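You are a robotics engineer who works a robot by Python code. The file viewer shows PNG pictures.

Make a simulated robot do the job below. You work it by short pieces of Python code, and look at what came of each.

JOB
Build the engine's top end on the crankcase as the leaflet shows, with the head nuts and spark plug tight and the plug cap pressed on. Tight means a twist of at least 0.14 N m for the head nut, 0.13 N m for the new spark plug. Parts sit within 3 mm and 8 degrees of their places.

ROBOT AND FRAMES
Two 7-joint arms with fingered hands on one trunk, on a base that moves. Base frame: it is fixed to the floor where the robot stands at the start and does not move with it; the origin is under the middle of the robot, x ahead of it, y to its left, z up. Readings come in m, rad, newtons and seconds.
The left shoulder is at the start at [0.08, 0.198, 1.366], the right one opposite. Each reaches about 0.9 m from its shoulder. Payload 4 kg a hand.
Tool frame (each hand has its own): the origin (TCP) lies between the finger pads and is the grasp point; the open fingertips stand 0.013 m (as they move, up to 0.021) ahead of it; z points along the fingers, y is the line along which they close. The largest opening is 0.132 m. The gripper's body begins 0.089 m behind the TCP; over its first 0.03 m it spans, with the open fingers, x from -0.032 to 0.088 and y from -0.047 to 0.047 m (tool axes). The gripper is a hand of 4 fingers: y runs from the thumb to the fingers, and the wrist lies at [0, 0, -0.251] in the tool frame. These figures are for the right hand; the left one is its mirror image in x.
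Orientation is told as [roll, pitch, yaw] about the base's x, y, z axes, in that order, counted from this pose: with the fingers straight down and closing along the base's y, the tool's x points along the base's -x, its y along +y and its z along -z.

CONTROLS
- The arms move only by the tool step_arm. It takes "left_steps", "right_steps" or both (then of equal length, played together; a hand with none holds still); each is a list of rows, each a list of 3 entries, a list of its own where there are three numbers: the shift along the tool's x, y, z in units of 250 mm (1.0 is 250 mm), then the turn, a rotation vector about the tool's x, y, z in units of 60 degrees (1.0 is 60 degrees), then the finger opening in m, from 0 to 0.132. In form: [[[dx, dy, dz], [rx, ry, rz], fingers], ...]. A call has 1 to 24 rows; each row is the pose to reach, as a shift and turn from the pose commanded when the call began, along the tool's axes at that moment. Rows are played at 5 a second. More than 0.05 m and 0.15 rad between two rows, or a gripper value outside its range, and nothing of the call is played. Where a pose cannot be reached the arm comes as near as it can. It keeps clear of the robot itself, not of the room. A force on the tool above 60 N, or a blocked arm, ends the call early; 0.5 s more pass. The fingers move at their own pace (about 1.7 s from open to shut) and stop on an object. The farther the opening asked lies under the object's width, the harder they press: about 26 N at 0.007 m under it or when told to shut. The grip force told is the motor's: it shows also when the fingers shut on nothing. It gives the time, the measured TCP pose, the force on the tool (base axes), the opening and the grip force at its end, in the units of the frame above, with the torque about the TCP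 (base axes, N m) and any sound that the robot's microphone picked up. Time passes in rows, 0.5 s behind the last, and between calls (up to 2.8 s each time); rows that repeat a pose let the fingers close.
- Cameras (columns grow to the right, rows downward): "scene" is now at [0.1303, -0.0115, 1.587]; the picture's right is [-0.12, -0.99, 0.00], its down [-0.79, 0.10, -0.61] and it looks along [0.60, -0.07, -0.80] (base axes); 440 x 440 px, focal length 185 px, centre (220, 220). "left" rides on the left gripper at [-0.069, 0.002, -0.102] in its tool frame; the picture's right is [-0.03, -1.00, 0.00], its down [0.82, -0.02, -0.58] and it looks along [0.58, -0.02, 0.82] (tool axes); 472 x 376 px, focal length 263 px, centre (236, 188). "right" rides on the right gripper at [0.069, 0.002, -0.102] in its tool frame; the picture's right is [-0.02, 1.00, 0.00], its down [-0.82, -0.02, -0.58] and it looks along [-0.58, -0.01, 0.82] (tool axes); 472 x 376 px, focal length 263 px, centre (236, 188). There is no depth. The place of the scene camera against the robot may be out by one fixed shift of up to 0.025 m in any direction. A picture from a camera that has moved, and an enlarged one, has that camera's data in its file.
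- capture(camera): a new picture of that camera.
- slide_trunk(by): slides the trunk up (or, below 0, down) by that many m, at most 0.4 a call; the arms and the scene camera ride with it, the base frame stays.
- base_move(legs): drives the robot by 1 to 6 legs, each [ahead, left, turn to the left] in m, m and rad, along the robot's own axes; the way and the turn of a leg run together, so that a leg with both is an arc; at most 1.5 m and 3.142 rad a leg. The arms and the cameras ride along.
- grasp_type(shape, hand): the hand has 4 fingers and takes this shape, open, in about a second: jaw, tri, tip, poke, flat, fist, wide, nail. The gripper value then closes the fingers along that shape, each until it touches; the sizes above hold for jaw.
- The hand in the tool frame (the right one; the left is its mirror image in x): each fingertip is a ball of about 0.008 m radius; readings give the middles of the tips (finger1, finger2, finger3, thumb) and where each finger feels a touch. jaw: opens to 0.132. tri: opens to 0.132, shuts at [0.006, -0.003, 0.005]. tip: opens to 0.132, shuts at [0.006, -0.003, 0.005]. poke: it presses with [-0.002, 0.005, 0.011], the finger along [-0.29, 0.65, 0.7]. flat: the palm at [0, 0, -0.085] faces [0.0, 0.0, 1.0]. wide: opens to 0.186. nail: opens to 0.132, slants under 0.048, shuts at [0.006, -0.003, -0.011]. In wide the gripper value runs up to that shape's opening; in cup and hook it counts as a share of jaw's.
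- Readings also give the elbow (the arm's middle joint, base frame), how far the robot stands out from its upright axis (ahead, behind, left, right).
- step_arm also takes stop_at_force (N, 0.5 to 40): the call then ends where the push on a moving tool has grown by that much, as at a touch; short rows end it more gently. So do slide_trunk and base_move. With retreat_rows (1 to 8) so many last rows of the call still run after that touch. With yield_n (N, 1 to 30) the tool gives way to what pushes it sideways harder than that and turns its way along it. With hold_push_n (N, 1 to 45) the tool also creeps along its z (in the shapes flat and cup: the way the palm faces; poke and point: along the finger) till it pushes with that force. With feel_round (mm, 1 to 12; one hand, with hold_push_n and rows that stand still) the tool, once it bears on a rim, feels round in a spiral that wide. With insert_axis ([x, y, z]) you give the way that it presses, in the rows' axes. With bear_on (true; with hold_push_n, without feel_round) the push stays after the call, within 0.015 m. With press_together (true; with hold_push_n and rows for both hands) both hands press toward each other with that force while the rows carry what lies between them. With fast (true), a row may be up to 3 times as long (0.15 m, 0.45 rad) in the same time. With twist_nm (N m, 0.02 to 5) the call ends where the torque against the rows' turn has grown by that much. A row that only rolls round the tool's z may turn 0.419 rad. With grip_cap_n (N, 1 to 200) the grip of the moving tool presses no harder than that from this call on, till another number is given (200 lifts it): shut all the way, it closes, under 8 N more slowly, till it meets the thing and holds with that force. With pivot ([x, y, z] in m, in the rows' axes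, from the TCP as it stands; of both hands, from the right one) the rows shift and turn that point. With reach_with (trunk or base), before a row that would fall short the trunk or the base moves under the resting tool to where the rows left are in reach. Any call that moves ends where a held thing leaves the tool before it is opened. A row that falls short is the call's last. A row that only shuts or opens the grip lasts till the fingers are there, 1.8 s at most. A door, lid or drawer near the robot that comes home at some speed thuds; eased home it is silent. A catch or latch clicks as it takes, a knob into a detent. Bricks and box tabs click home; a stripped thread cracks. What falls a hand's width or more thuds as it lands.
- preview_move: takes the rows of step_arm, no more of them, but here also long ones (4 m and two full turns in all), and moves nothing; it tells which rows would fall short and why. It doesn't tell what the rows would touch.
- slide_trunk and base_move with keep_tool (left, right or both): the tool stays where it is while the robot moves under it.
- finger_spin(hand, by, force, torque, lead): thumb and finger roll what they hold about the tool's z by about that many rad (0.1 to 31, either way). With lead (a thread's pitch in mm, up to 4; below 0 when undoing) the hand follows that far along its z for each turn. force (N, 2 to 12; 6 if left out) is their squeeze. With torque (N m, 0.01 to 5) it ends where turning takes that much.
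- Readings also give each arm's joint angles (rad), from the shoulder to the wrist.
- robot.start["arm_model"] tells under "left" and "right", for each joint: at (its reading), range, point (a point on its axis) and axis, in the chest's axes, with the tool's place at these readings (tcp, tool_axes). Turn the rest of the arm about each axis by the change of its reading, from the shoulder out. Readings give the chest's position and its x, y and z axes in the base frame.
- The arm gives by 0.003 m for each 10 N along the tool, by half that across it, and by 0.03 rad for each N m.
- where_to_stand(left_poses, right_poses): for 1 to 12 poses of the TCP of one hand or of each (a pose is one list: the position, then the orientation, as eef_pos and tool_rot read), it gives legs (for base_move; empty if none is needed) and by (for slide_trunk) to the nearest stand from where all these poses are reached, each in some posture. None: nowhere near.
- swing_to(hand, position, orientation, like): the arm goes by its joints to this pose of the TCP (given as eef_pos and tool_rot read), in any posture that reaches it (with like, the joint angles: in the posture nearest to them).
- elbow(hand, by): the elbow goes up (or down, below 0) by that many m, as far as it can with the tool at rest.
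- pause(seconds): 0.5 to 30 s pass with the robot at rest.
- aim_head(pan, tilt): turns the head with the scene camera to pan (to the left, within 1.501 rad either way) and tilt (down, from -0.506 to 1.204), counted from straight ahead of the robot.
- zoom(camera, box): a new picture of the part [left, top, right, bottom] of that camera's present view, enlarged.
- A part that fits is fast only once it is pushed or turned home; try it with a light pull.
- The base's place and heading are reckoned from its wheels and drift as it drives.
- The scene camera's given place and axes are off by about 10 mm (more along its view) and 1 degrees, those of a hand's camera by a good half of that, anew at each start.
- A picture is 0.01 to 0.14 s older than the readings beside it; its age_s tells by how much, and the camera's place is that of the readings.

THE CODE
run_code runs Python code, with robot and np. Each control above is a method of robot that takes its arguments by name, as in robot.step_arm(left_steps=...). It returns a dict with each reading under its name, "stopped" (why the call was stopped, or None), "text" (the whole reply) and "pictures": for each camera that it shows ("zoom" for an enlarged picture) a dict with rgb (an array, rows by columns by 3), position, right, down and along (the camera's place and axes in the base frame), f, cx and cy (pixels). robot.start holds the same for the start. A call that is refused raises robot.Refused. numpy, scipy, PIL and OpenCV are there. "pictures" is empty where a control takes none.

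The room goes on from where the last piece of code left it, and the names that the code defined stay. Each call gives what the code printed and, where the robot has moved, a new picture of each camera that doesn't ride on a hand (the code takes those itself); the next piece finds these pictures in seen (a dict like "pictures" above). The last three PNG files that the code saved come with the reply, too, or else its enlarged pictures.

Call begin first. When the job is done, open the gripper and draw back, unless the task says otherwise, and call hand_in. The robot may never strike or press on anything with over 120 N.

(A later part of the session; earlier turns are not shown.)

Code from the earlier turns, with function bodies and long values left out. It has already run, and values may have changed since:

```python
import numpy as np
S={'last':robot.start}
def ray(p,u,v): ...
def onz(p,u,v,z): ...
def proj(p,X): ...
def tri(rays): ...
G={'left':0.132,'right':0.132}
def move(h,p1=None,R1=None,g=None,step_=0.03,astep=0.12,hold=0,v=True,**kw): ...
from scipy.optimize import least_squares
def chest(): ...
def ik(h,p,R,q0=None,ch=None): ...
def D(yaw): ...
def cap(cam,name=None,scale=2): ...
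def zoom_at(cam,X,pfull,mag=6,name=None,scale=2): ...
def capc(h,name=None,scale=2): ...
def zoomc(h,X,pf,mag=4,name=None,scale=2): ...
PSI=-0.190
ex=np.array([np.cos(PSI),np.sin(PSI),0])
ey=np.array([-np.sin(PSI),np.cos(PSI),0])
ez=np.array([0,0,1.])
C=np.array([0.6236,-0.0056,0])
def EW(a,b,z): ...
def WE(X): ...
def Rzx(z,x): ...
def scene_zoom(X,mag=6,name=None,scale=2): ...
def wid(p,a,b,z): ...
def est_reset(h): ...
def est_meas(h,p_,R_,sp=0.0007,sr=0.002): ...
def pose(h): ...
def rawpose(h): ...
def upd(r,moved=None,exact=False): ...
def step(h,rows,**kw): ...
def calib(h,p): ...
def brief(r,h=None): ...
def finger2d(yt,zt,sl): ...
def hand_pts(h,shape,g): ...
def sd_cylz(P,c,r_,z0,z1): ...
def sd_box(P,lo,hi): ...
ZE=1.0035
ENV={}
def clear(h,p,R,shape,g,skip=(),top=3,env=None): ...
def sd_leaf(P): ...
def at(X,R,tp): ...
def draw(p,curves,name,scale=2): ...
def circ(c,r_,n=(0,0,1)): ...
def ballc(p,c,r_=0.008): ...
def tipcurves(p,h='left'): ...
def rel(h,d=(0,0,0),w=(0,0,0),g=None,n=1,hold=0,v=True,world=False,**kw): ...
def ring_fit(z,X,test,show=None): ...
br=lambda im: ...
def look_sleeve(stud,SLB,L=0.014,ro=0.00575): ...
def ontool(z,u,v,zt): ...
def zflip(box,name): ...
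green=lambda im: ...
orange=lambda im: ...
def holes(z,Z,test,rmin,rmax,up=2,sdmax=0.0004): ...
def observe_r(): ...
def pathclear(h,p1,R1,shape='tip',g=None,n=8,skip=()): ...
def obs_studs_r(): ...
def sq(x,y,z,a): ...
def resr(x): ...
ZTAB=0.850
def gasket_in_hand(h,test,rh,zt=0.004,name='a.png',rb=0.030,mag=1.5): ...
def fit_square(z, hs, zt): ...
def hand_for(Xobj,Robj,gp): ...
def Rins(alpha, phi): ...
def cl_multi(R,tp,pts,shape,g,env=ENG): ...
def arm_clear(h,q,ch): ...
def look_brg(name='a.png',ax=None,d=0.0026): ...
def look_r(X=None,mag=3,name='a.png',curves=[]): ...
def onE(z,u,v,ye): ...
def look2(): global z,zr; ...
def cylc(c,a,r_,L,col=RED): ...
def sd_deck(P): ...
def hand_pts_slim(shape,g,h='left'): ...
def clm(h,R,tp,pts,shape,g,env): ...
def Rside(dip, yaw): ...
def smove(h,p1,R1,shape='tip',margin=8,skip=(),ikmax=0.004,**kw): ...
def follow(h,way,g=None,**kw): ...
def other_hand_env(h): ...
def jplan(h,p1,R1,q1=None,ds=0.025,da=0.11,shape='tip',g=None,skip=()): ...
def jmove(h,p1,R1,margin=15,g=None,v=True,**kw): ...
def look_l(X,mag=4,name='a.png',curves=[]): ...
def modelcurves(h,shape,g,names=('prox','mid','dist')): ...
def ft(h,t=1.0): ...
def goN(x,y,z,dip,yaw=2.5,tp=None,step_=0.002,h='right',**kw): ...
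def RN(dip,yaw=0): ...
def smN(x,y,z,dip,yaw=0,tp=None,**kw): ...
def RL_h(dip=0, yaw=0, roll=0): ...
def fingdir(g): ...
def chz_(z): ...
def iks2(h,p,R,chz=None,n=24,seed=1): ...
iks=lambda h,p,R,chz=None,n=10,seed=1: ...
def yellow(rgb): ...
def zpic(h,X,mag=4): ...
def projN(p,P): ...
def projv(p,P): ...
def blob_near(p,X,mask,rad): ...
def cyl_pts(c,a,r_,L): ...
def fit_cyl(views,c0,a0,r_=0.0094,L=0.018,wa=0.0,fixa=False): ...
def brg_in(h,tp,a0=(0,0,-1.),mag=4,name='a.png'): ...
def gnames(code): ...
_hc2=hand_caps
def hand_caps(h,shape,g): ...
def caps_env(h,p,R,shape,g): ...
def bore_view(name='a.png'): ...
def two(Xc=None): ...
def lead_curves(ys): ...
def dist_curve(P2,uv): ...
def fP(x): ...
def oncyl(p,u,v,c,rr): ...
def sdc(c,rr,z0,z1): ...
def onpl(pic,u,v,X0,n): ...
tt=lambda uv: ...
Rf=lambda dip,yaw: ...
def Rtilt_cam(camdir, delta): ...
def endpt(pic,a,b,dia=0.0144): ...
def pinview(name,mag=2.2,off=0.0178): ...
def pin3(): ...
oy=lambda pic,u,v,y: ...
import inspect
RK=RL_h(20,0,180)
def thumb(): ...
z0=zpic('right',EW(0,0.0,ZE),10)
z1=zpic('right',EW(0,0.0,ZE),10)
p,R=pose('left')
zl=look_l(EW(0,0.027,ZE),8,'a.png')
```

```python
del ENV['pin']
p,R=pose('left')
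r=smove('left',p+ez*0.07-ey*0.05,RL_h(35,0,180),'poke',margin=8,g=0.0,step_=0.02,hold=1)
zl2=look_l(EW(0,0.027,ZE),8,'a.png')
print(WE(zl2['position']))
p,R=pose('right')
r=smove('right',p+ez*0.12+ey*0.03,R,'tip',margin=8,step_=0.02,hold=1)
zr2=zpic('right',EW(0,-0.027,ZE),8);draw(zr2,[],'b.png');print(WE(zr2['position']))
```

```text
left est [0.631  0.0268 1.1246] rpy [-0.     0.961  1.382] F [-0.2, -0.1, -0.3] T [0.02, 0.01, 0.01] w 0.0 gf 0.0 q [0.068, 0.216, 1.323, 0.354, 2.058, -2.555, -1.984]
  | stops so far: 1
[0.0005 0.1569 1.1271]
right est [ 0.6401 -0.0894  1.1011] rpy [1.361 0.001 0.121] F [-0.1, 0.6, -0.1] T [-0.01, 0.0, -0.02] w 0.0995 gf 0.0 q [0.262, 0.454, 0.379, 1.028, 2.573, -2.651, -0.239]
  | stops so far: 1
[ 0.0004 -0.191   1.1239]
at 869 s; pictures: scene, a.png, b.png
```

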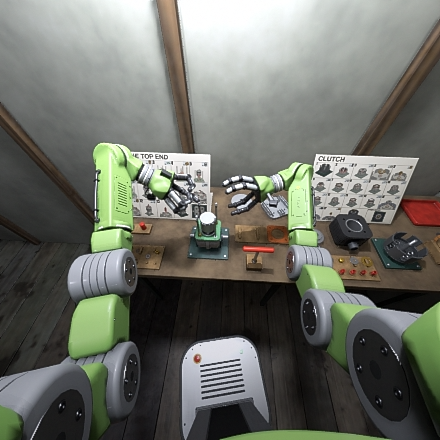

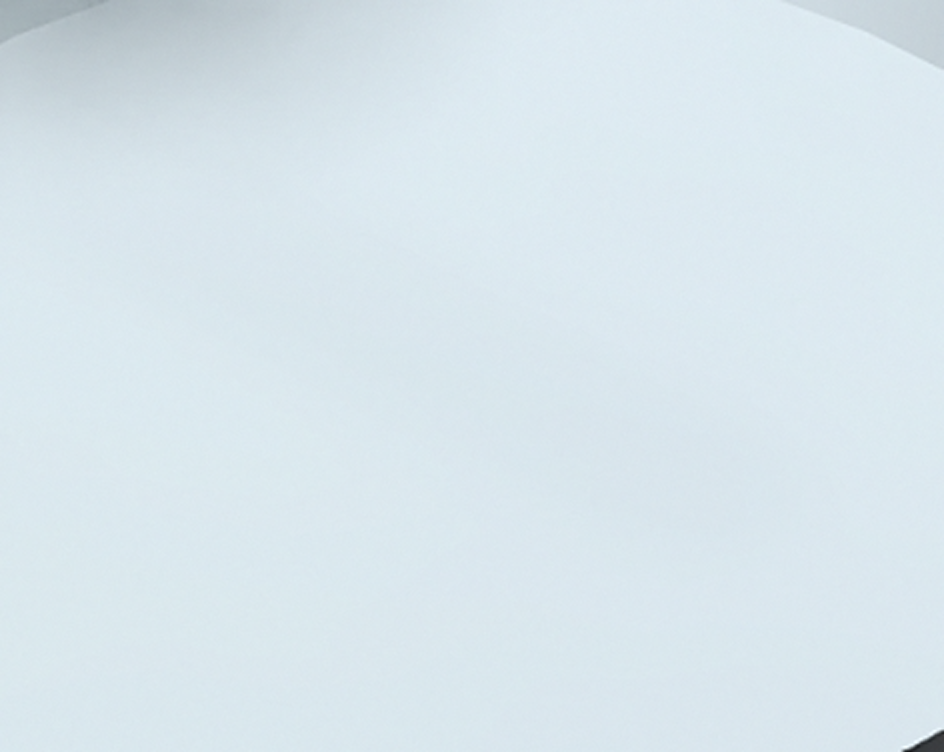

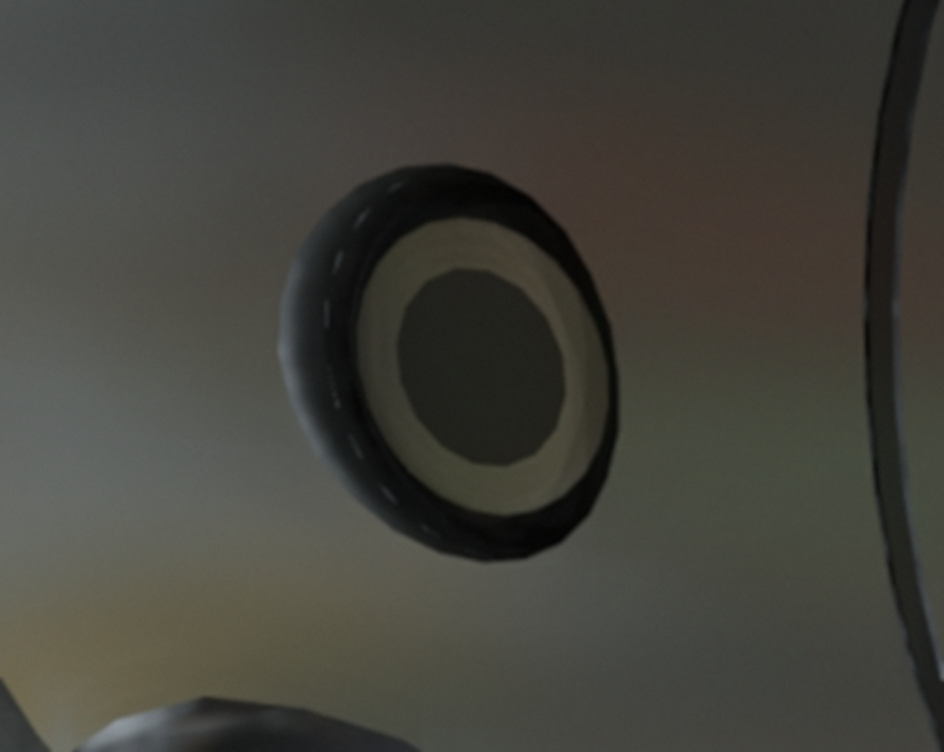

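```python
def onbore(pic,u,v):
    return WE(onpl(pic,u,v,EW(0,0,0),ex))
# right: triangulate pin end from z1 (axis view) and zr2
X=tri([ray(z1,453/2,361/2),ray(zr2,482/2,367/2)]);print('pin end R',X if not isinstance(X,tuple) else (WE(X[0]),X[1]))
try: print(WE(X))
except: pass
# rim bottom / top
for nm,a,b in [('bot',(240,372),(279,345)),('top',(707,340),(620,400))]:
    X=tri([ray(z1,a[0]/2,a[1]/2),ray(zr2,b[0]/2,b[1]/2)]);print(nm,WE(X[0] if isinstance(X,tuple) else X))
r=smove('left',pose('left')[0]+ey*0.02-ez*0.035,RL_h(35,0,180),'poke',margin=8,g=0.0,step_=0.02,hold=1)
pf=capc('left','c.png');print(proj(pf,EW(0,0.027,ZE)[None]))
zl2=look_l(EW(0,0.027,ZE),8,'a.png');print(WE(zl2['position']))
```

```text
pin end R (array([-0.0004, -0.0254,  1.0028]), [3.8363230508834126e-05, 3.8363230508968885e-05])
bot [-0.0004 -0.0285  0.9957]
top [-0.0003 -0.0284  1.0112]
left est [0.6343 0.047  1.0895] rpy [0.001 0.959 1.382] F [-0.2, -0.1, 1.0] T [0.01, -0.01, -0.04] w 0.0 gf 0.2 q [0.103, 0.211, 1.244, 0.372, 2.03, -2.552, -2.066]
  | stops so far: 1
[[231.1815  33.843 ]]
[0.0001 0.177  1.0924]
at 870 s; pictures: scene, c.png, a.png
```

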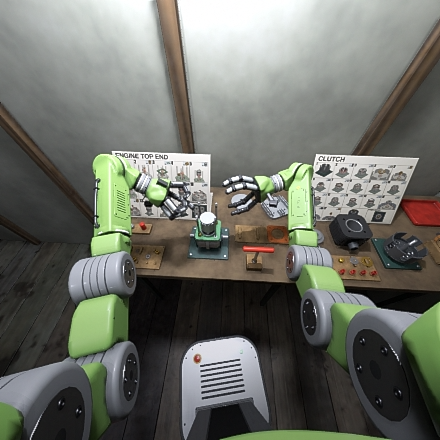

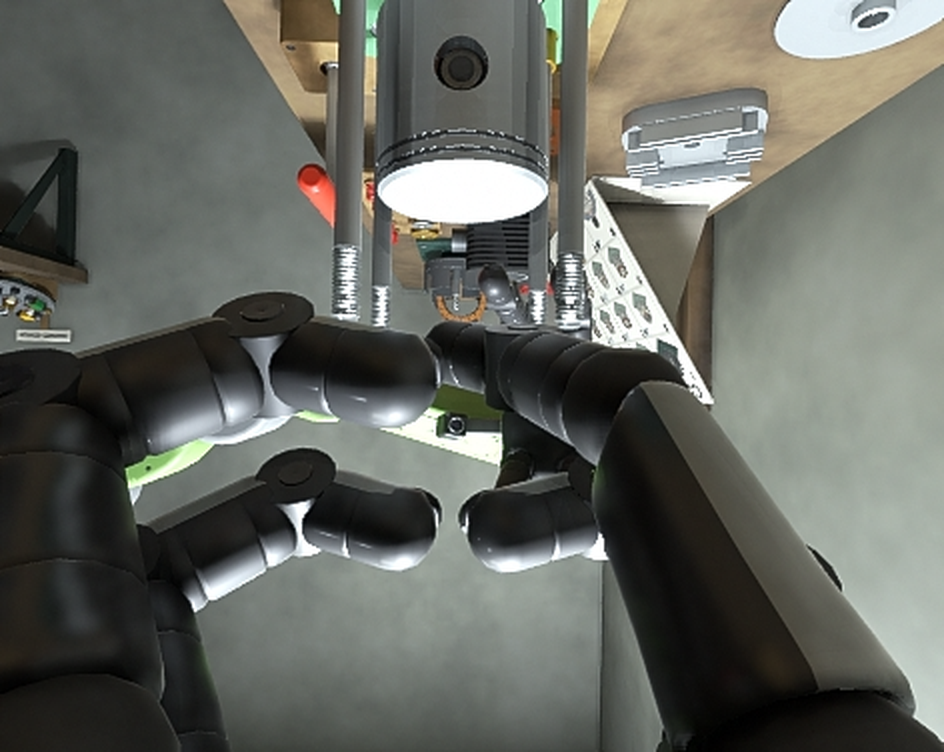

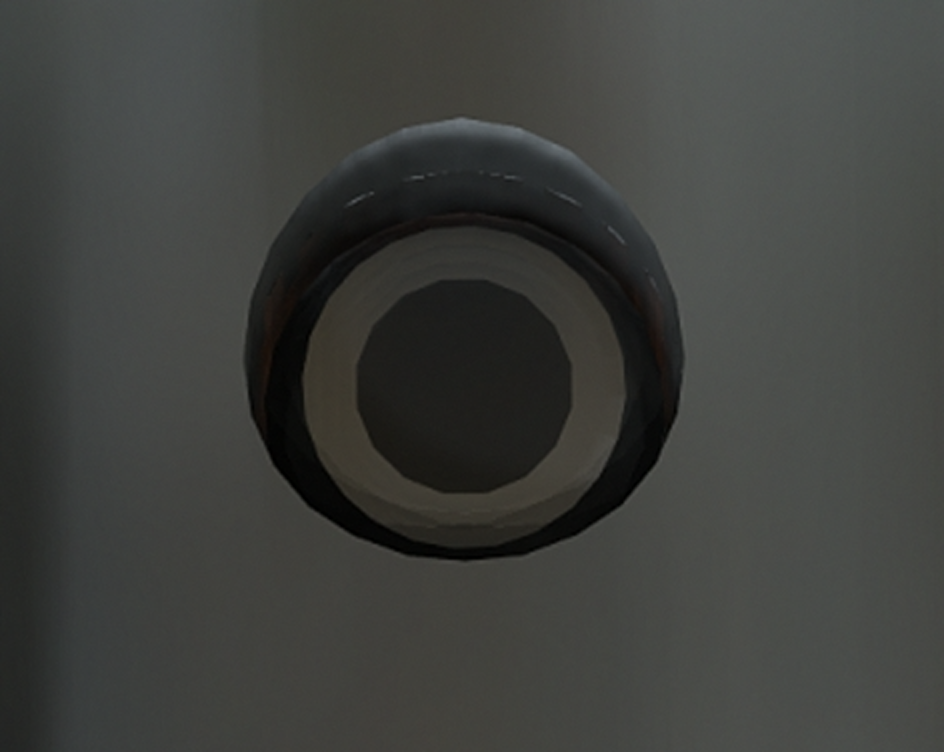

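```python
for nm,a,b in [('pin end L',(468,331),(464,386)),('bot',(466,114),(464,118)),('top',(470,551),(464,561))]:
    X=tri([ray(zl,a[0]/2,a[1]/2),ray(zl2,b[0]/2,b[1]/2)]);print(nm,WE(X[0]),X[1])
scene_zoom(np.array([0.58,-0.52,0.9]),5,'a.png')
scene_zoom(np.array([0.74,-0.33,0.88]),5,'b.png')
```

```text
pin end L [-0.0002  0.0227  1.0013] [3.444085339030046e-05, 3.444085339033477e-05]
bot [-0.0004  0.0267  0.9941] [2.755875261019594e-05, 2.7558752610196928e-05]
top [-0.0001  0.0267  1.0099] [9.522765935013078e-05, 9.522765934988262e-05]
at 870 s; pictures: a.png, b.png
```

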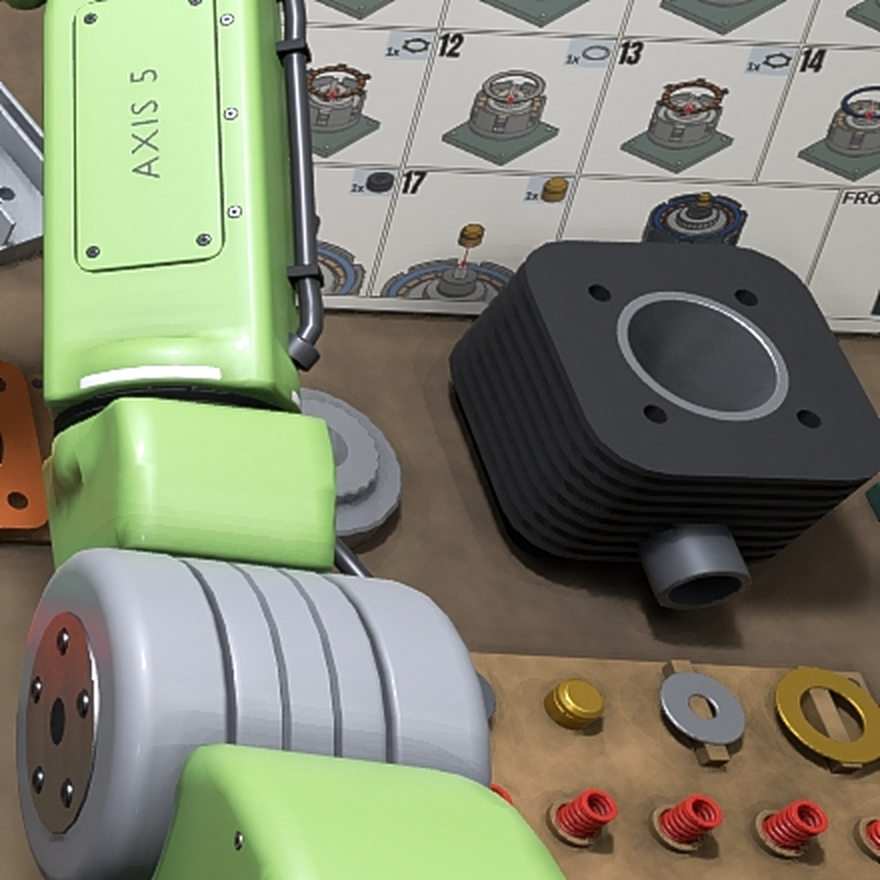

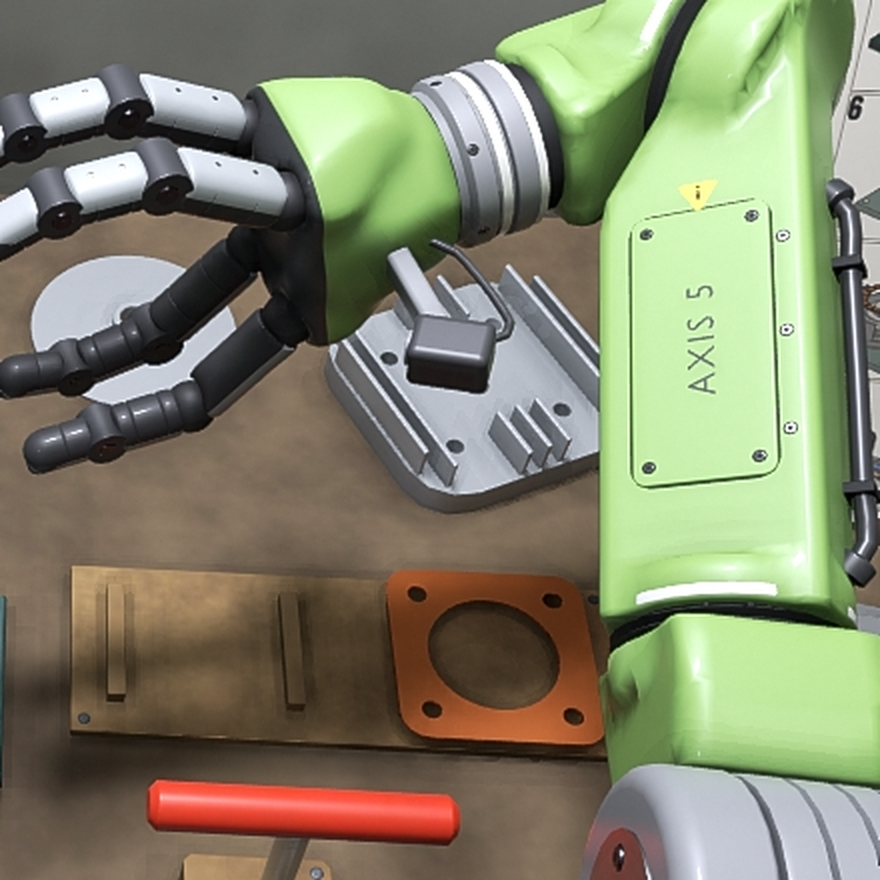

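```python
pf=cap('scene')
za=zoom_at('scene',np.array([0.60,-0.60,0.95]),pf,2.5,'a.png')
zb=zoom_at('scene',np.array([0.56,-0.56,0.9]),pf,6,'b.png')
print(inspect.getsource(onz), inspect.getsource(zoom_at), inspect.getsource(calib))
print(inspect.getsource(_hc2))
```

```text
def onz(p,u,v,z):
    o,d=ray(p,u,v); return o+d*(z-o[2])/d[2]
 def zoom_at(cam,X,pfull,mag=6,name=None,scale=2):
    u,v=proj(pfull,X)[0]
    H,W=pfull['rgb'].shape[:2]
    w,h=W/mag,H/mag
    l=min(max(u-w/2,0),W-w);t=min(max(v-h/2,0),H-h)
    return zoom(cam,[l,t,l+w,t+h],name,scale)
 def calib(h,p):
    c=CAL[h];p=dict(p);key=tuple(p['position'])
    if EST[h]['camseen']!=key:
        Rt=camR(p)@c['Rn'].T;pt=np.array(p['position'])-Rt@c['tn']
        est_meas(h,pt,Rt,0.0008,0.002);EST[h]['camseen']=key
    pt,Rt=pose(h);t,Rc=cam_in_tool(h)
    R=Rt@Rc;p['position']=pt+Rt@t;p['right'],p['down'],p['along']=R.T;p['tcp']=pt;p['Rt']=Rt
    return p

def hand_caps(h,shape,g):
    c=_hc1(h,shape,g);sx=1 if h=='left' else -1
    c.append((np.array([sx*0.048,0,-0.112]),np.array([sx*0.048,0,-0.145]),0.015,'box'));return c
at 870 s; pictures: a.png, b.png
```

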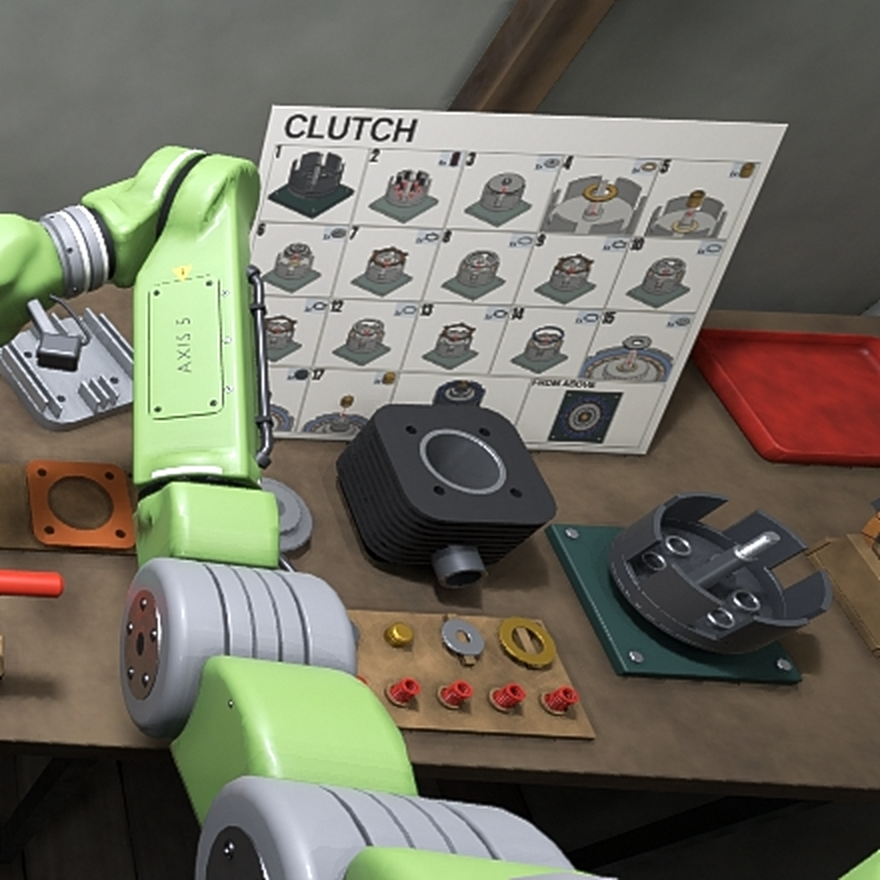

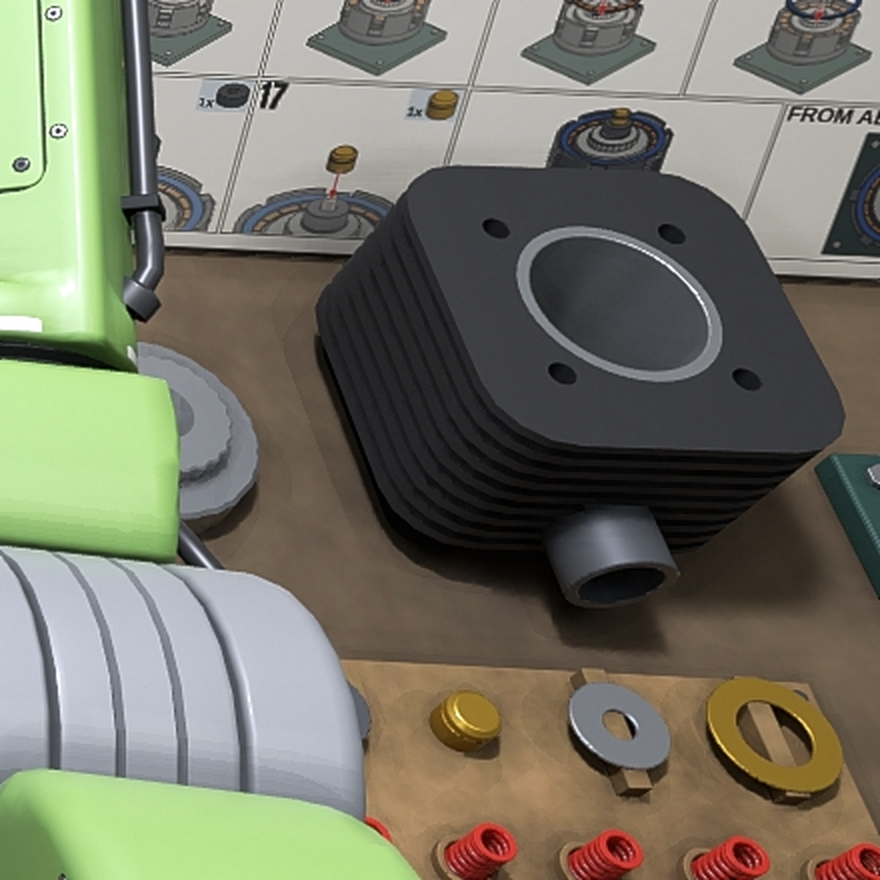

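```python
hp=[(495,228),(671,233),(747,379),(562,373)]
for Z in (0.92,0.93,0.94,0.95):
    P=np.array([onz(zb,u/2,v/2,Z) for u,v in hp]);print(Z,P.mean(0),np.round([np.linalg.norm(P[i]-P[(i+1)%4]) for i in range(4)],4),WE(P.mean(0)))
for nm,(u,v),Z in [('leaf base L',(275,437),0.85),('leaf base R',(646,455),0.85),('clutch hub',(720,600),0.88),('plate',(615,675),0.86),('plate2',(548,525),0.86),('disc',(280,520),0.86),('head',(70,370),0.865)]:
    print(nm,np.round(WE(onz(za,u/2,v/2,Z)),3))
for Z in (1.05,1.10,1.15):
    print(Z,np.round(WE(onz(za,273/2,105/2,Z)),3),np.round(WE(onz(za,788/2,124/2,Z)),3))
```

```text
0.92 [ 0.5961 -0.6357  0.92  ] [0.0631 0.0635 0.063  0.0633] [ 0.092  -0.6239  0.92  ]
0.93 [ 0.5901 -0.626   0.93  ] [0.0621 0.0625 0.062  0.0623] [ 0.0843 -0.6155  0.93  ]
0.94 [ 0.5842 -0.6163  0.94  ] [0.0611 0.0615 0.0611 0.0613] [ 0.0766 -0.6071  0.94  ]
0.95 [ 0.5782 -0.6065  0.95  ] [0.0601 0.0605 0.0601 0.0603] [ 0.0689 -0.5987  0.95  ]
leaf base L [ 0.162 -0.513  0.85 ]
leaf base R [ 0.164 -0.859  0.85 ]
clutch hub [-0.007 -0.815  0.88 ]
plate [-0.069 -0.718  0.86 ]
plate2 [ 0.071 -0.724  0.86 ]
disc [ 0.061 -0.489  0.86 ]
head [ 0.222 -0.321  0.865]
1.05 [ 0.405 -0.489  1.05 ] [ 0.405 -0.959  1.05 ]
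1.1 [ 0.326 -0.45   1.1  ] [ 0.327 -0.874  1.1  ]
1.15 [ 0.247 -0.41   1.15 ] [ 0.248 -0.788  1.15 ]
at 870 s; pictures: none, as the robot has not moved
```

```python
def sd_leaf2(P):
    E=WE(P);return np.maximum(np.maximum((0.160+0.28*(E[:,2]-ZTAB)-E[:,0])*0.958,E[:,1]+0.40),E[:,2]-1.17)
ENV['leaf2']=sd_leaf2
ENV['hub']=sdc(EW(-0.007,-0.815,0),0.08,0.85,0.95)
ENV['disc']=sdc(EW(0.061,-0.489,0),0.045,0.85,0.875)
ENV['head']=sdc(EW(0.222,-0.321,0),0.075,0.85,0.885)
ENV['cyl']=lambda P: sd_box(WE(P),[0.084-0.062,-0.6155-0.062,0.85],[0.084+0.062,-0.6155+0.062,0.93])
print(chest()[0],S['last']['right_joint angles'])
for chz in (1.25,1.30,1.34,1.38,1.42):
    for X in [(0.59,-0.626,0.91),(0.59,-0.626,1.0),(0.56,-0.58,1.08),(0.60,-0.2,1.15),(C[0],C[1],1.15),(C[0],C[1],1.02)]:
        s_=iks('right',np.array(X),D(PSI),chz,8)
        print(chz,X,[(np.round(q,2).tolist(),c_[0]) for q,c_ in s_[:2]])
```

```text
[0.0844 0.0009 1.3409] [0.262, 0.454, 0.379, 1.028, 2.573, -2.651, -0.241]
1.25 (0.59, -0.626, 0.91) [([0.78, 1.0, 0.03, 0.85, 0.91, -2.4, -1.26], 100)]
1.25 (0.59, -0.626, 1.0) [([0.78, 1.02, 0.29, 0.71, 1.15, -2.71, -1.01], 125)]
1.25 (0.56, -0.58, 1.08) [([0.76, 0.79, 1.13, 0.14, 1.27, -2.83, -0.88], 183)]
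1.25 (0.6, -0.2, 1.15) []
1.25 (np.float64(0.6236), np.float64(-0.0056), 1.15) []
1.25 (np.float64(0.6236), np.float64(-0.0056), 1.02) [([-0.4, 0.34, 1.44, 0.27, 1.26, -2.83, 0.27], 95)]
1.3 (0.59, -0.626, 0.91) [([0.78, 1.04, -0.13, 0.85, 0.77, -2.19, -1.39], 100)]
1.3 (0.59, -0.626, 1.0) [([0.78, 0.99, 0.17, 0.79, 1.01, -2.54, -1.15], 124)]
1.3 (0.56, -0.58, 1.08) [([0.76, 0.66, 1.05, 0.34, 1.24, -2.8, -0.91], 183)]
1.3 (0.6, -0.2, 1.15) []
1.3 (np.float64(0.6236), np.float64(-0.0056), 1.15) []
1.3 (np.float64(0.6236), np.float64(-0.0056), 1.02) [([-0.4, 0.26, 1.23, 0.56, 1.28, -2.85, 0.3], 93)]
1.34 (0.59, -0.626, 0.91) [([0.78, 1.06, -0.17, 0.75, 0.66, -2.0, -1.5], 100)]
1.34 (0.59, -0.626, 1.0) [([0.78, 1.0, 0.03, 0.85, 0.91, -2.4, -1.26], 124)]
1.34 (0.56, -0.58, 1.08) [([0.76, 0.59, 0.9, 0.55, 1.24, -2.8, -0.9], 181)]
1.34 (0.6, -0.2, 1.15) []
1.34 (np.float64(0.6236), np.float64(-0.0056), 1.15) [([-0.4, 0.46, 1.53, 0.07, 1.29, -2.86, 0.3], 200)]
1.34 (np.float64(0.6236), np.float64(-0.0056), 1.02) [([-0.4, 0.25, 1.03, 0.78, 1.26, -2.82, 0.27], 98)]
1.38 (0.59, -0.626, 0.91) [([0.78, 1.14, -0.23, 0.54, 0.54, -1.74, -1.63], 100)]
1.38 (0.59, -0.626, 1.0) [([0.78, 1.03, -0.1, 0.86, 0.8, -2.24, -1.37], 124)]
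1.38 (0.56, -0.58, 1.08) [([0.76, 0.57, 0.74, 0.72, 1.18, -2.74, -0.96], 183), ([0.76, 0.55, 1.2, 0.04, 0.8, -2.24, -1.35], 182)]
1.38 (0.6, -0.2, 1.15) []
1.38 (np.float64(0.6236), np.float64(-0.0056), 1.15) [([-0.4, 0.34, 1.44, 0.27, 1.26, -2.83, 0.27], 200)]
1.38 (np.float64(0.6236), np.float64(-0.0056), 1.02) [([-0.4, 0.31, 0.72, 1.03, 1.25, -2.82, 0.27], 98), ([-0.4, 0.15, 1.4, 0.23, 0.78, -2.22, -0.2], 128)]
1.42 (0.59, -0.626, 0.91) []
1.42 (0.59, -0.626, 1.0) [([0.78, 1.05, -0.16, 0.78, 0.69, -2.05, -1.48], 124)]
1.42 (0.56, -0.58, 1.08) [([0.76, 0.58, 0.56, 0.86, 1.1, -2.64, -1.05], 183), ([0.76, 0.51, 1.17, 0.03, 0.72, -2.11, -1.42], 183)]
1.42 (0.6, -0.2, 1.15) []
1.42 (np.float64(0.6236), np.float64(-0.0056), 1.15) [([-0.4, 0.27, 1.28, 0.51, 1.28, -2.85, 0.3], 200)]
1.42 (np.float64(0.6236), np.float64(-0.0056), 1.02) [([-0.4, 0.43, 0.32, 1.28, 1.19, -2.75, 0.21], 99), ([-0.4, 0.13, 1.34, 0.22, 0.7, -2.08, -0.28], 134)]
at 870 s; pictures: none, as the robot has not moved
```

```python
r=robot.slide_trunk(by=0.04);upd(r,'both');est_reset('left');est_reset('right');print(chest()[0])
p1=np.array([0.575,-0.615,1.03]);R1=D(PSI)
way,cl,q1=jplan('right',p1,R1,g=0.12);print(cl,q1,len(way));print(np.round([w[0] for w in way[::3]],3))
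```

```text
[ 0.0843 -0.      1.381 ]
(34.1, 'leaf2', 'dist') [ 0.7875  0.8418  0.1841  0.8913  0.9641 -2.4723 -1.207 ] 23
[[ 0.652 -0.11   1.127]
 [ 0.678 -0.173  1.092]
 [ 0.692 -0.243  1.063]
 [ 0.692 -0.318  1.042]
 [ 0.681 -0.393  1.028]
 [ 0.659 -0.466  1.021]
 [ 0.626 -0.536  1.021]
 [ 0.585 -0.602  1.028]]
at 871 s; pictures: scene
```

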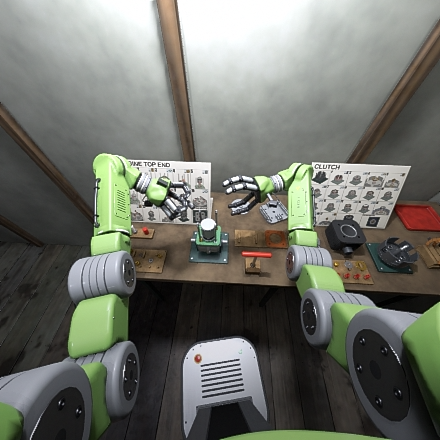

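```python
p1=np.array([0.68,-0.32,1.03]);R1=D(PSI)
r=jmove('right',p1,R1,margin=30,g=0.13)
hA=capc('right','a.png')
r=smove('right',np.array([0.62,-0.48,1.03]),R1,margin=30,g=0.13)
r=smove('right',np.array([0.565,-0.61,1.02]),R1,margin=30,g=0.13,hold=1)
cA=capc('right','b.png')
cAz=zoomc('right',np.array([0.59,-0.626,0.93]),cA,2,'c.png')
```

```text
right est [ 0.6792 -0.318   1.031 ] rpy [-0.002  0.003 -0.194] F [0.8, 0.5, -0.4] T [0.01, 0.0, -0.01] w 0.1316 gf 0.0 q [0.227, 0.522, 0.408, 1.091, 1.175, -2.73, -0.433]
  | stops so far: 1
right est [ 0.6216 -0.4807  1.0297] rpy [ 0.001 -0.001 -0.187] F [-0.7, 0.5, 0.6] T [-0.01, 0.0, -0.01] w 0.1316 gf 0.1 q [0.552, 0.567, 0.337, 1.091, 1.1, -2.639, -0.841]
  | stops so far: 1
right est [ 0.5651 -0.6093  1.0193] rpy [ 0.001 -0.001 -0.187] F [-0.8, 0.4, -0.5] T [-0.02, 0.0, 0.01] w 0.1316 gf 0.0 q [0.796, 0.771, 0.148, 0.965, 0.915, -2.402, -1.272]
  | stops so far: 1
at 878 s; pictures: scene, a.png, b.png, c.png
```

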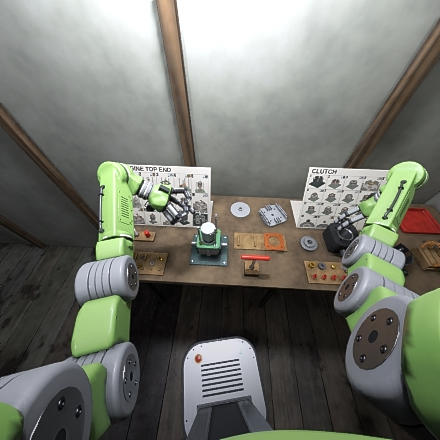

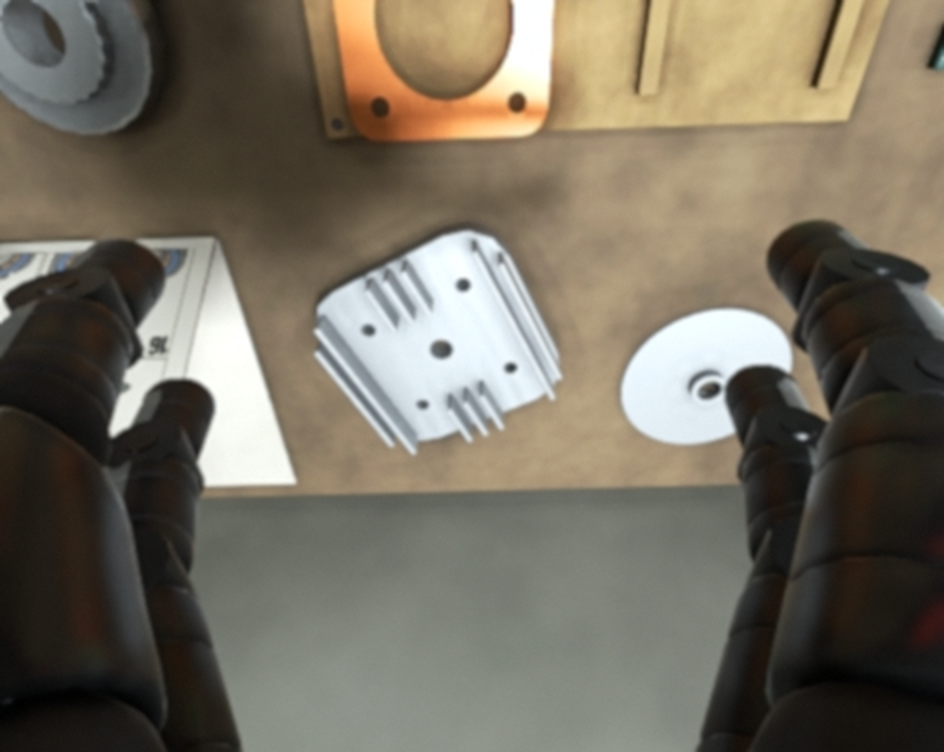

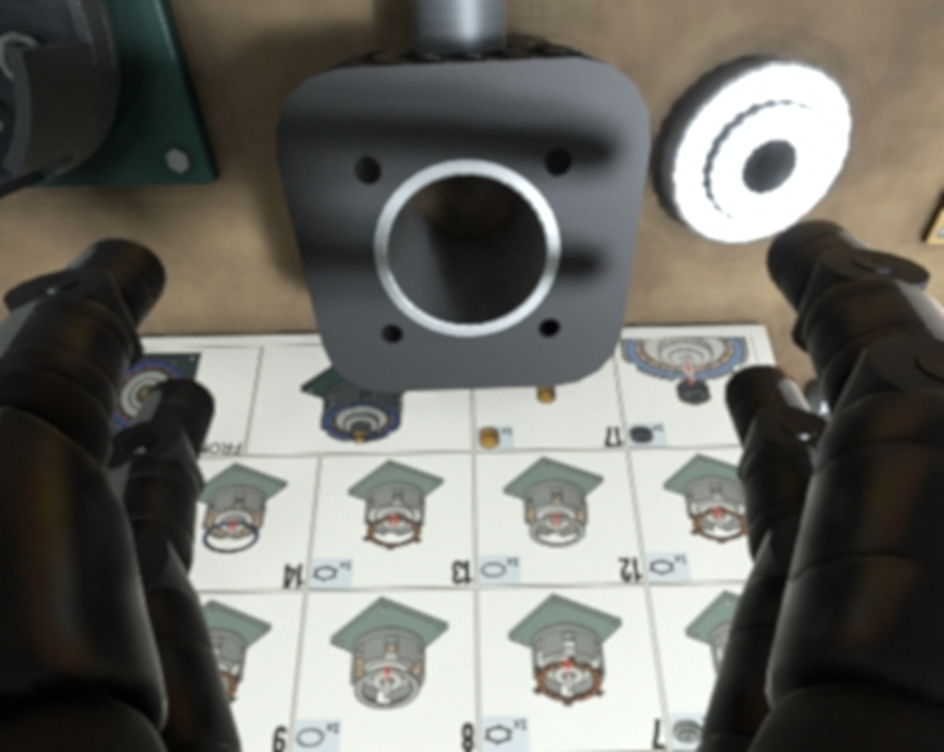

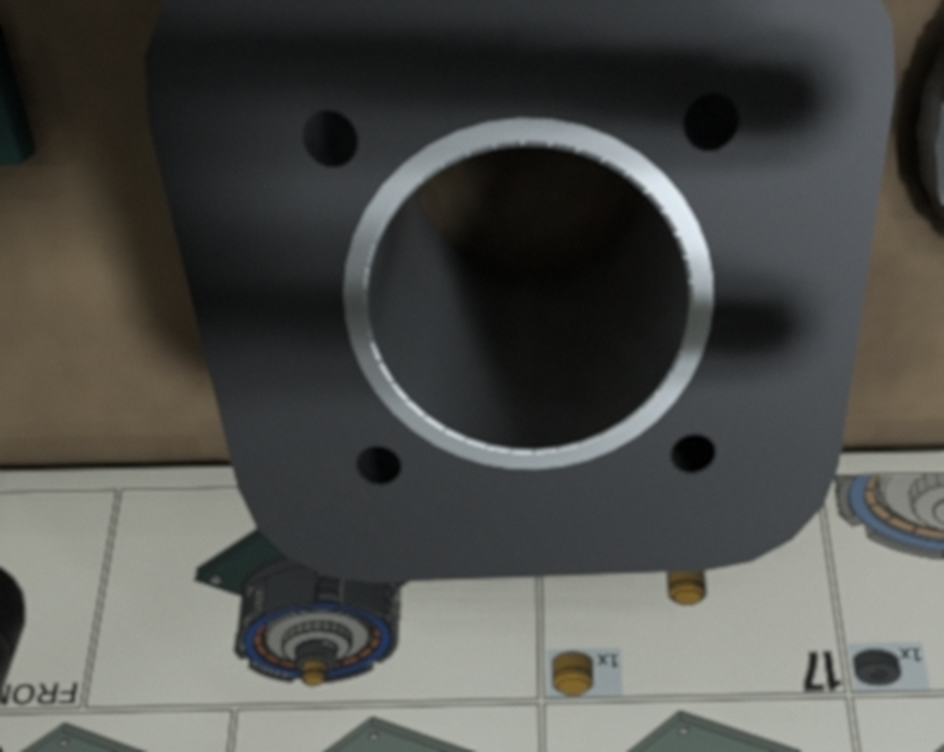

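```python
hp=[(330,138),(711,121),(693,453),(379,465)]
for Z in (0.925,0.93,0.935):
    P=np.array([onz(cAz,u/2,v/2,Z) for u,v in hp]);print(Z,P.mean(0),np.round([np.linalg.norm(P[i]-P[(i+1)%4]) for i in range(4)],4),np.round(WE(P),4).tolist())
for nm,(u,v) in [('L',(190,280)),('R',(870,250)),('B',(540,576)),('bore l',(368,295)),('bore r',(690,295)),('hole',(303,138)),('hole',(357,138))]:
    print(nm,np.round(WE(onz(cAz,u/2,v/2,0.93)),4))
print(np.round(WE(onz(cA,462/2,60/2,0.93)),4))
```

```text
0.925 [ 0.581  -0.6126  0.925 ] [0.0671 0.0672 0.0669 0.0671] [[0.0399, -0.6383, 0.925], [0.0386, -0.5712, 0.925], [0.1058, -0.5701, 0.925], [0.107, -0.637, 0.925]]
0.93 [ 0.579  -0.6122  0.93  ] [0.0653 0.0655 0.0652 0.0654] [[0.0386, -0.6373, 0.93], [0.0374, -0.572, 0.93], [0.1028, -0.5709, 0.93], [0.104, -0.6361, 0.93]]
0.935 [ 0.5769 -0.6117  0.935 ] [0.0636 0.0637 0.0635 0.0637] [[0.0374, -0.6364, 0.935], [0.0362, -0.5728, 0.935], [0.0999, -0.5717, 0.935], [0.101, -0.6352, 0.935]]
L [ 0.0632 -0.6667  0.93  ]
R [ 0.0607 -0.5411  0.93  ]
B [ 0.1338 -0.6032  0.93  ]
bore l [ 0.067  -0.6341  0.93  ]
bore r [ 0.0685 -0.5737  0.93  ]
hole [ 0.0385 -0.6419  0.93  ]
hole [ 0.0387 -0.6327  0.93  ]
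[ 0.0068 -0.6039  0.93  ]
at 878 s; pictures: none, as the robot has not moved
```

```python
def fit_sq_world(pics_uv,Z0,c0,psi0):
    # pics_uv: list of (pic,[(u,v)...]) ; fits centre xyz + yaw of a level 62 mm square
    M=np.array([[-1,-1],[-1,1],[1,1],[1,-1]])*0.031
    def corners(x):
        c_,s_=np.cos(x[3]),np.sin(x[3]);return np.c_[x[:2]+M@np.array([[c_,s_],[-s_,c_]]),np.full(4,x[2])]
    x0=np.array([c0[0],c0[1],Z0,psi0]);obs=[]
    for pic,uvs in pics_uv:
        pr=proj(pic,corners(x0))
        for uv in uvs: obs.append((pic,int(np.argmin(np.linalg.norm(pr-np.array(uv),axis=1))),np.array(uv)))
    s=least_squares(lambda x:np.concatenate([proj(p_,corners(x)[k])[0]-uv for p_,k,uv in obs]),x0,x_scale=1e-3)
    print('centre',np.round(s.x[:3],4),'E',np.round(WE(s.x[:3]),4),'yaw',round(s.x[3],4),'res px',np.round(np.abs(s.fun).max(),2));return s.x
xc=fit_sq_world([(cAz,[(u/2,v/2) for u,v in hp])],0.94,(0.575,-0.611),PSI)
r=robot.grasp_type(shape='jaw',hand='right');upd(r);G['right']=0.132
cE=WE(xc[:3])
ENV['cyl']=lambda P,cE=cE: sd_box(WE(P),[cE[0]-0.06,cE[1]-0.06,0.85],[cE[0]+0.06,cE[1]+0.06,cE[2]])
RCy=D(xc[3])
for d in (0.012,0.018,0.024,0.03):
    for g in (0.132,0.12):
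        p=np.array([xc[0],xc[1],xc[2]-d+0.005]);P,Rr,N=hand_pts('right','tip',g);dd=ENV['cyl'](P@RCy.T+p)-Rr
        print(d,g,{n:round(dd[np.array(N)==n].min()*1000,1) for n in ('dist','mid','prox','palm','cam')})
r=smove('right',np.array([xc[0],xc[1],0.975]),RCy,margin=15,g=0.132,hold=1)
cB=capc('right','a.png');cBz=zoomc('right',xc[:3],cB,1.7,'b.png')
```

```text
centre [ 0.575  -0.6113  0.9396] E [ 0.0667 -0.604   0.9396] yaw -0.1722 res px 0.22
0.012 0.132 {'dist': np.float64(5.7), 'mid': np.float64(11.7), 'prox': np.float64(31.2), 'palm': np.float64(78.0), 'cam': np.float64(79.4)}
0.012 0.12 {'dist': np.float64(-0.3), 'mid': np.float64(8.1), 'prox': np.float64(32.4), 'palm': np.float64(78.0), 'cam': np.float64(79.4)}
0.018 0.132 {'dist': np.float64(5.7), 'mid': np.float64(9.0), 'prox': np.float64(25.2), 'palm': np.float64(72.0), 'cam': np.float64(73.4)}
0.018 0.12 {'dist': np.float64(-0.3), 'mid': np.float64(5.6), 'prox': np.float64(26.4), 'palm': np.float64(72.0), 'cam': np.float64(73.4)}
0.024 0.132 {'dist': np.float64(5.7), 'mid': np.float64(6.1), 'prox': np.float64(19.2), 'palm': np.float64(66.0), 'cam': np.float64(67.5)}
0.024 0.12 {'dist': np.float64(-0.3), 'mid': np.float64(3.6), 'prox': np.float64(20.4), 'palm': np.float64(66.0), 'cam': np.float64(67.5)}
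0.03 0.132 {'dist': np.float64(5.7), 'mid': np.float64(3.4), 'prox': np.float64(13.2), 'palm': np.float64(60.0), 'cam': np.float64(61.5)}
0.03 0.12 {'dist': np.float64(-0.3), 'mid': np.float64(1.7), 'prox': np.float64(14.5), 'palm': np.float64(60.0), 'cam': np.float64(61.5)}
right est [ 0.5752 -0.6116  0.9753] rpy [-0.    -0.001 -0.173] F [0.0, -0.6, -0.3] T [0.04, 0.04, -0.01] w 0.132 gf 0.1 q [0.787, 0.836, 0.03, 0.878, 0.757, -2.162, -1.429]
  | stops so far: 1
at 880 s; pictures: scene, a.png, b.png
```

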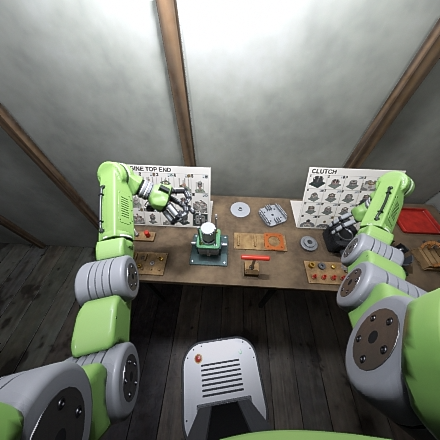

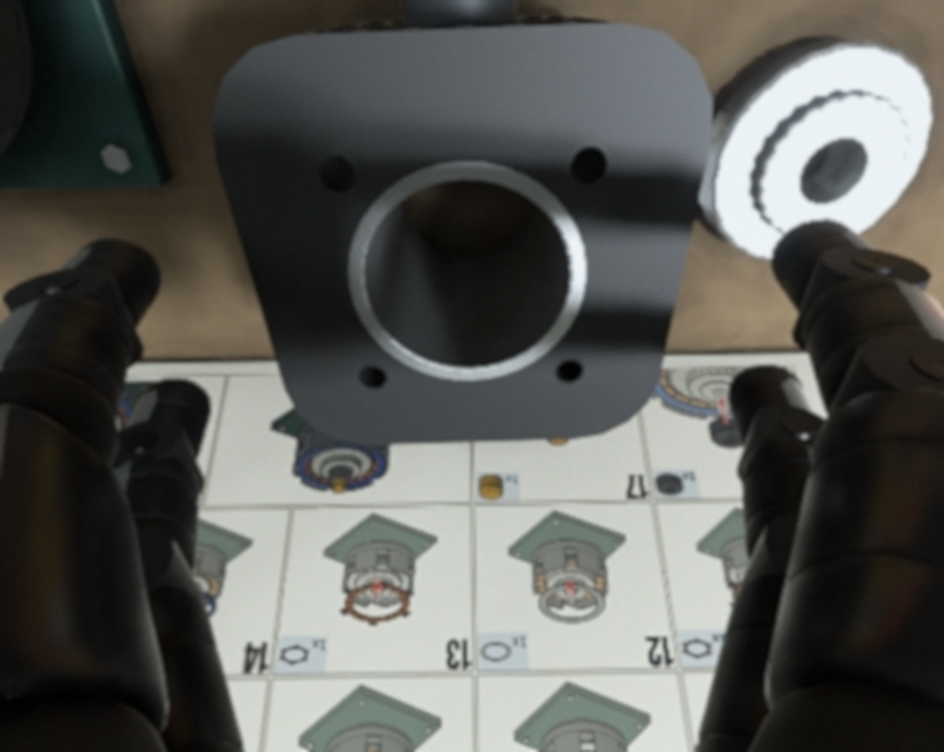

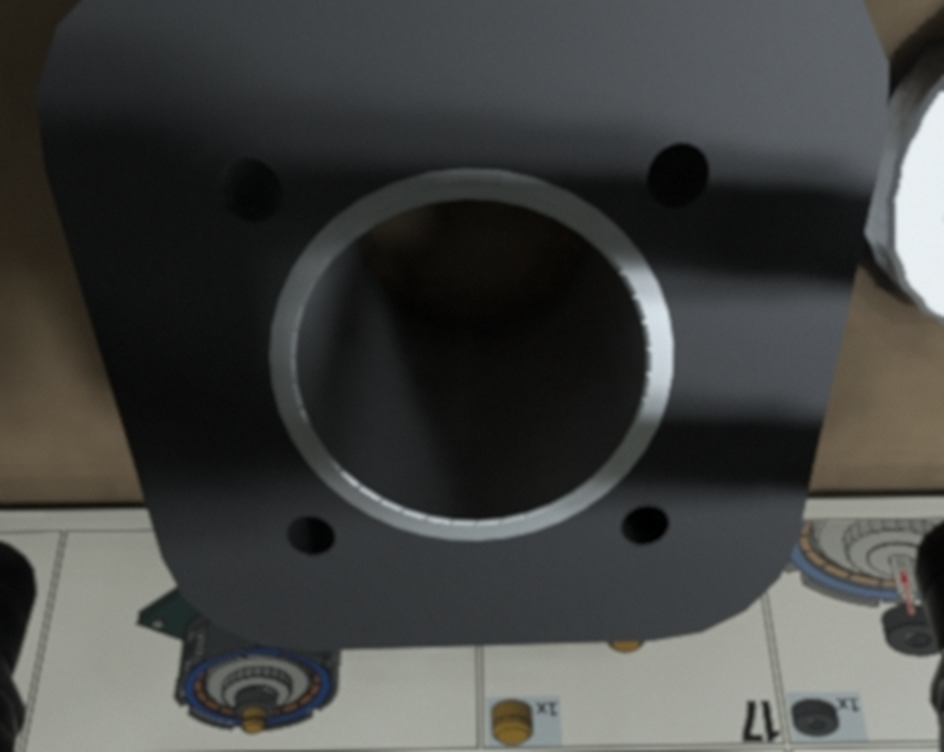

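```python
hpB=[(252,189),(679,175),(645,525),(310,535)]
xc=fit_sq_world([(cBz,[(u/2,v/2) for u,v in hpB])],0.94,xc,xc[3])
for nm,(u,v) in [('L',(92,320)),('R',(846,310)),('B',(480,645)),('bore l',(294,355)),('bore r',(649,355)),('lin l',(269,355)),('lin r',(674,355))]:
    print(nm,np.round(RCy.T@(onz(cBz,u/2,v/2,xc[2])-xc[:3]),4))
RCy=D(xc[3])
pg=np.array([xc[0],xc[1],xc[2]-0.020+0.005])
print(ik('right',pg,RCy))
r=smove('right',pg,RCy,margin=3,g=0.132,step_=0.008,hold=2,stop_at_force=5)
ft('right')
capc('right','a.png')
```

```text
centre [ 0.5754 -0.6114  0.9393] E [ 0.0671 -0.604   0.9393] yaw -0.1715 res px 0.38
L [ 0.0118 -0.0598  0.    ]
R [0.0098 0.0595 0.    ]
B [-0.0598 -0.0003  0.    ]
bore l [ 0.0049 -0.0287  0.    ]
bore r [0.0031 0.029  0.    ]
lin l [ 0.005  -0.0328  0.    ]
lin r [0.0029 0.0331 0.    ]
(array([ 0.7799,  0.9025, -0.0899,  0.7589,  0.6144, -1.9087, -1.5668]), np.float64(9.899182884340013e-06))
right est [ 0.5752 -0.6116  0.9245] rpy [-0.    -0.    -0.173] F [-0.8, 0.0, 0.4] T [0.0, 0.0, -0.02] w 0.132 gf 0.1 q [0.785, 0.89, -0.068, 0.756, 0.623, -1.915, -1.564]
  | left_mean force: [-0.1, 0.14, -0.06]
  | right_mean force: [0.04, 0.36, -0.09]
  | stops so far: 1
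F [-0.05  0.19  0.08] tau [0.03, -0.01, 0.01] pos [ 0.0667 -0.605   0.925 ] rot [0.0, -0.004, -0.176] w 0.132 gf 0.1
  tips [[0.0179, 0.0737, 0.0047], [-0.0172, 0.0736, 0.0065], [-0.0172, -0.0743, 0.0068], [0.0175, -0.0748, 0.0062]] []
at 884 s; pictures: scene, a.png
```

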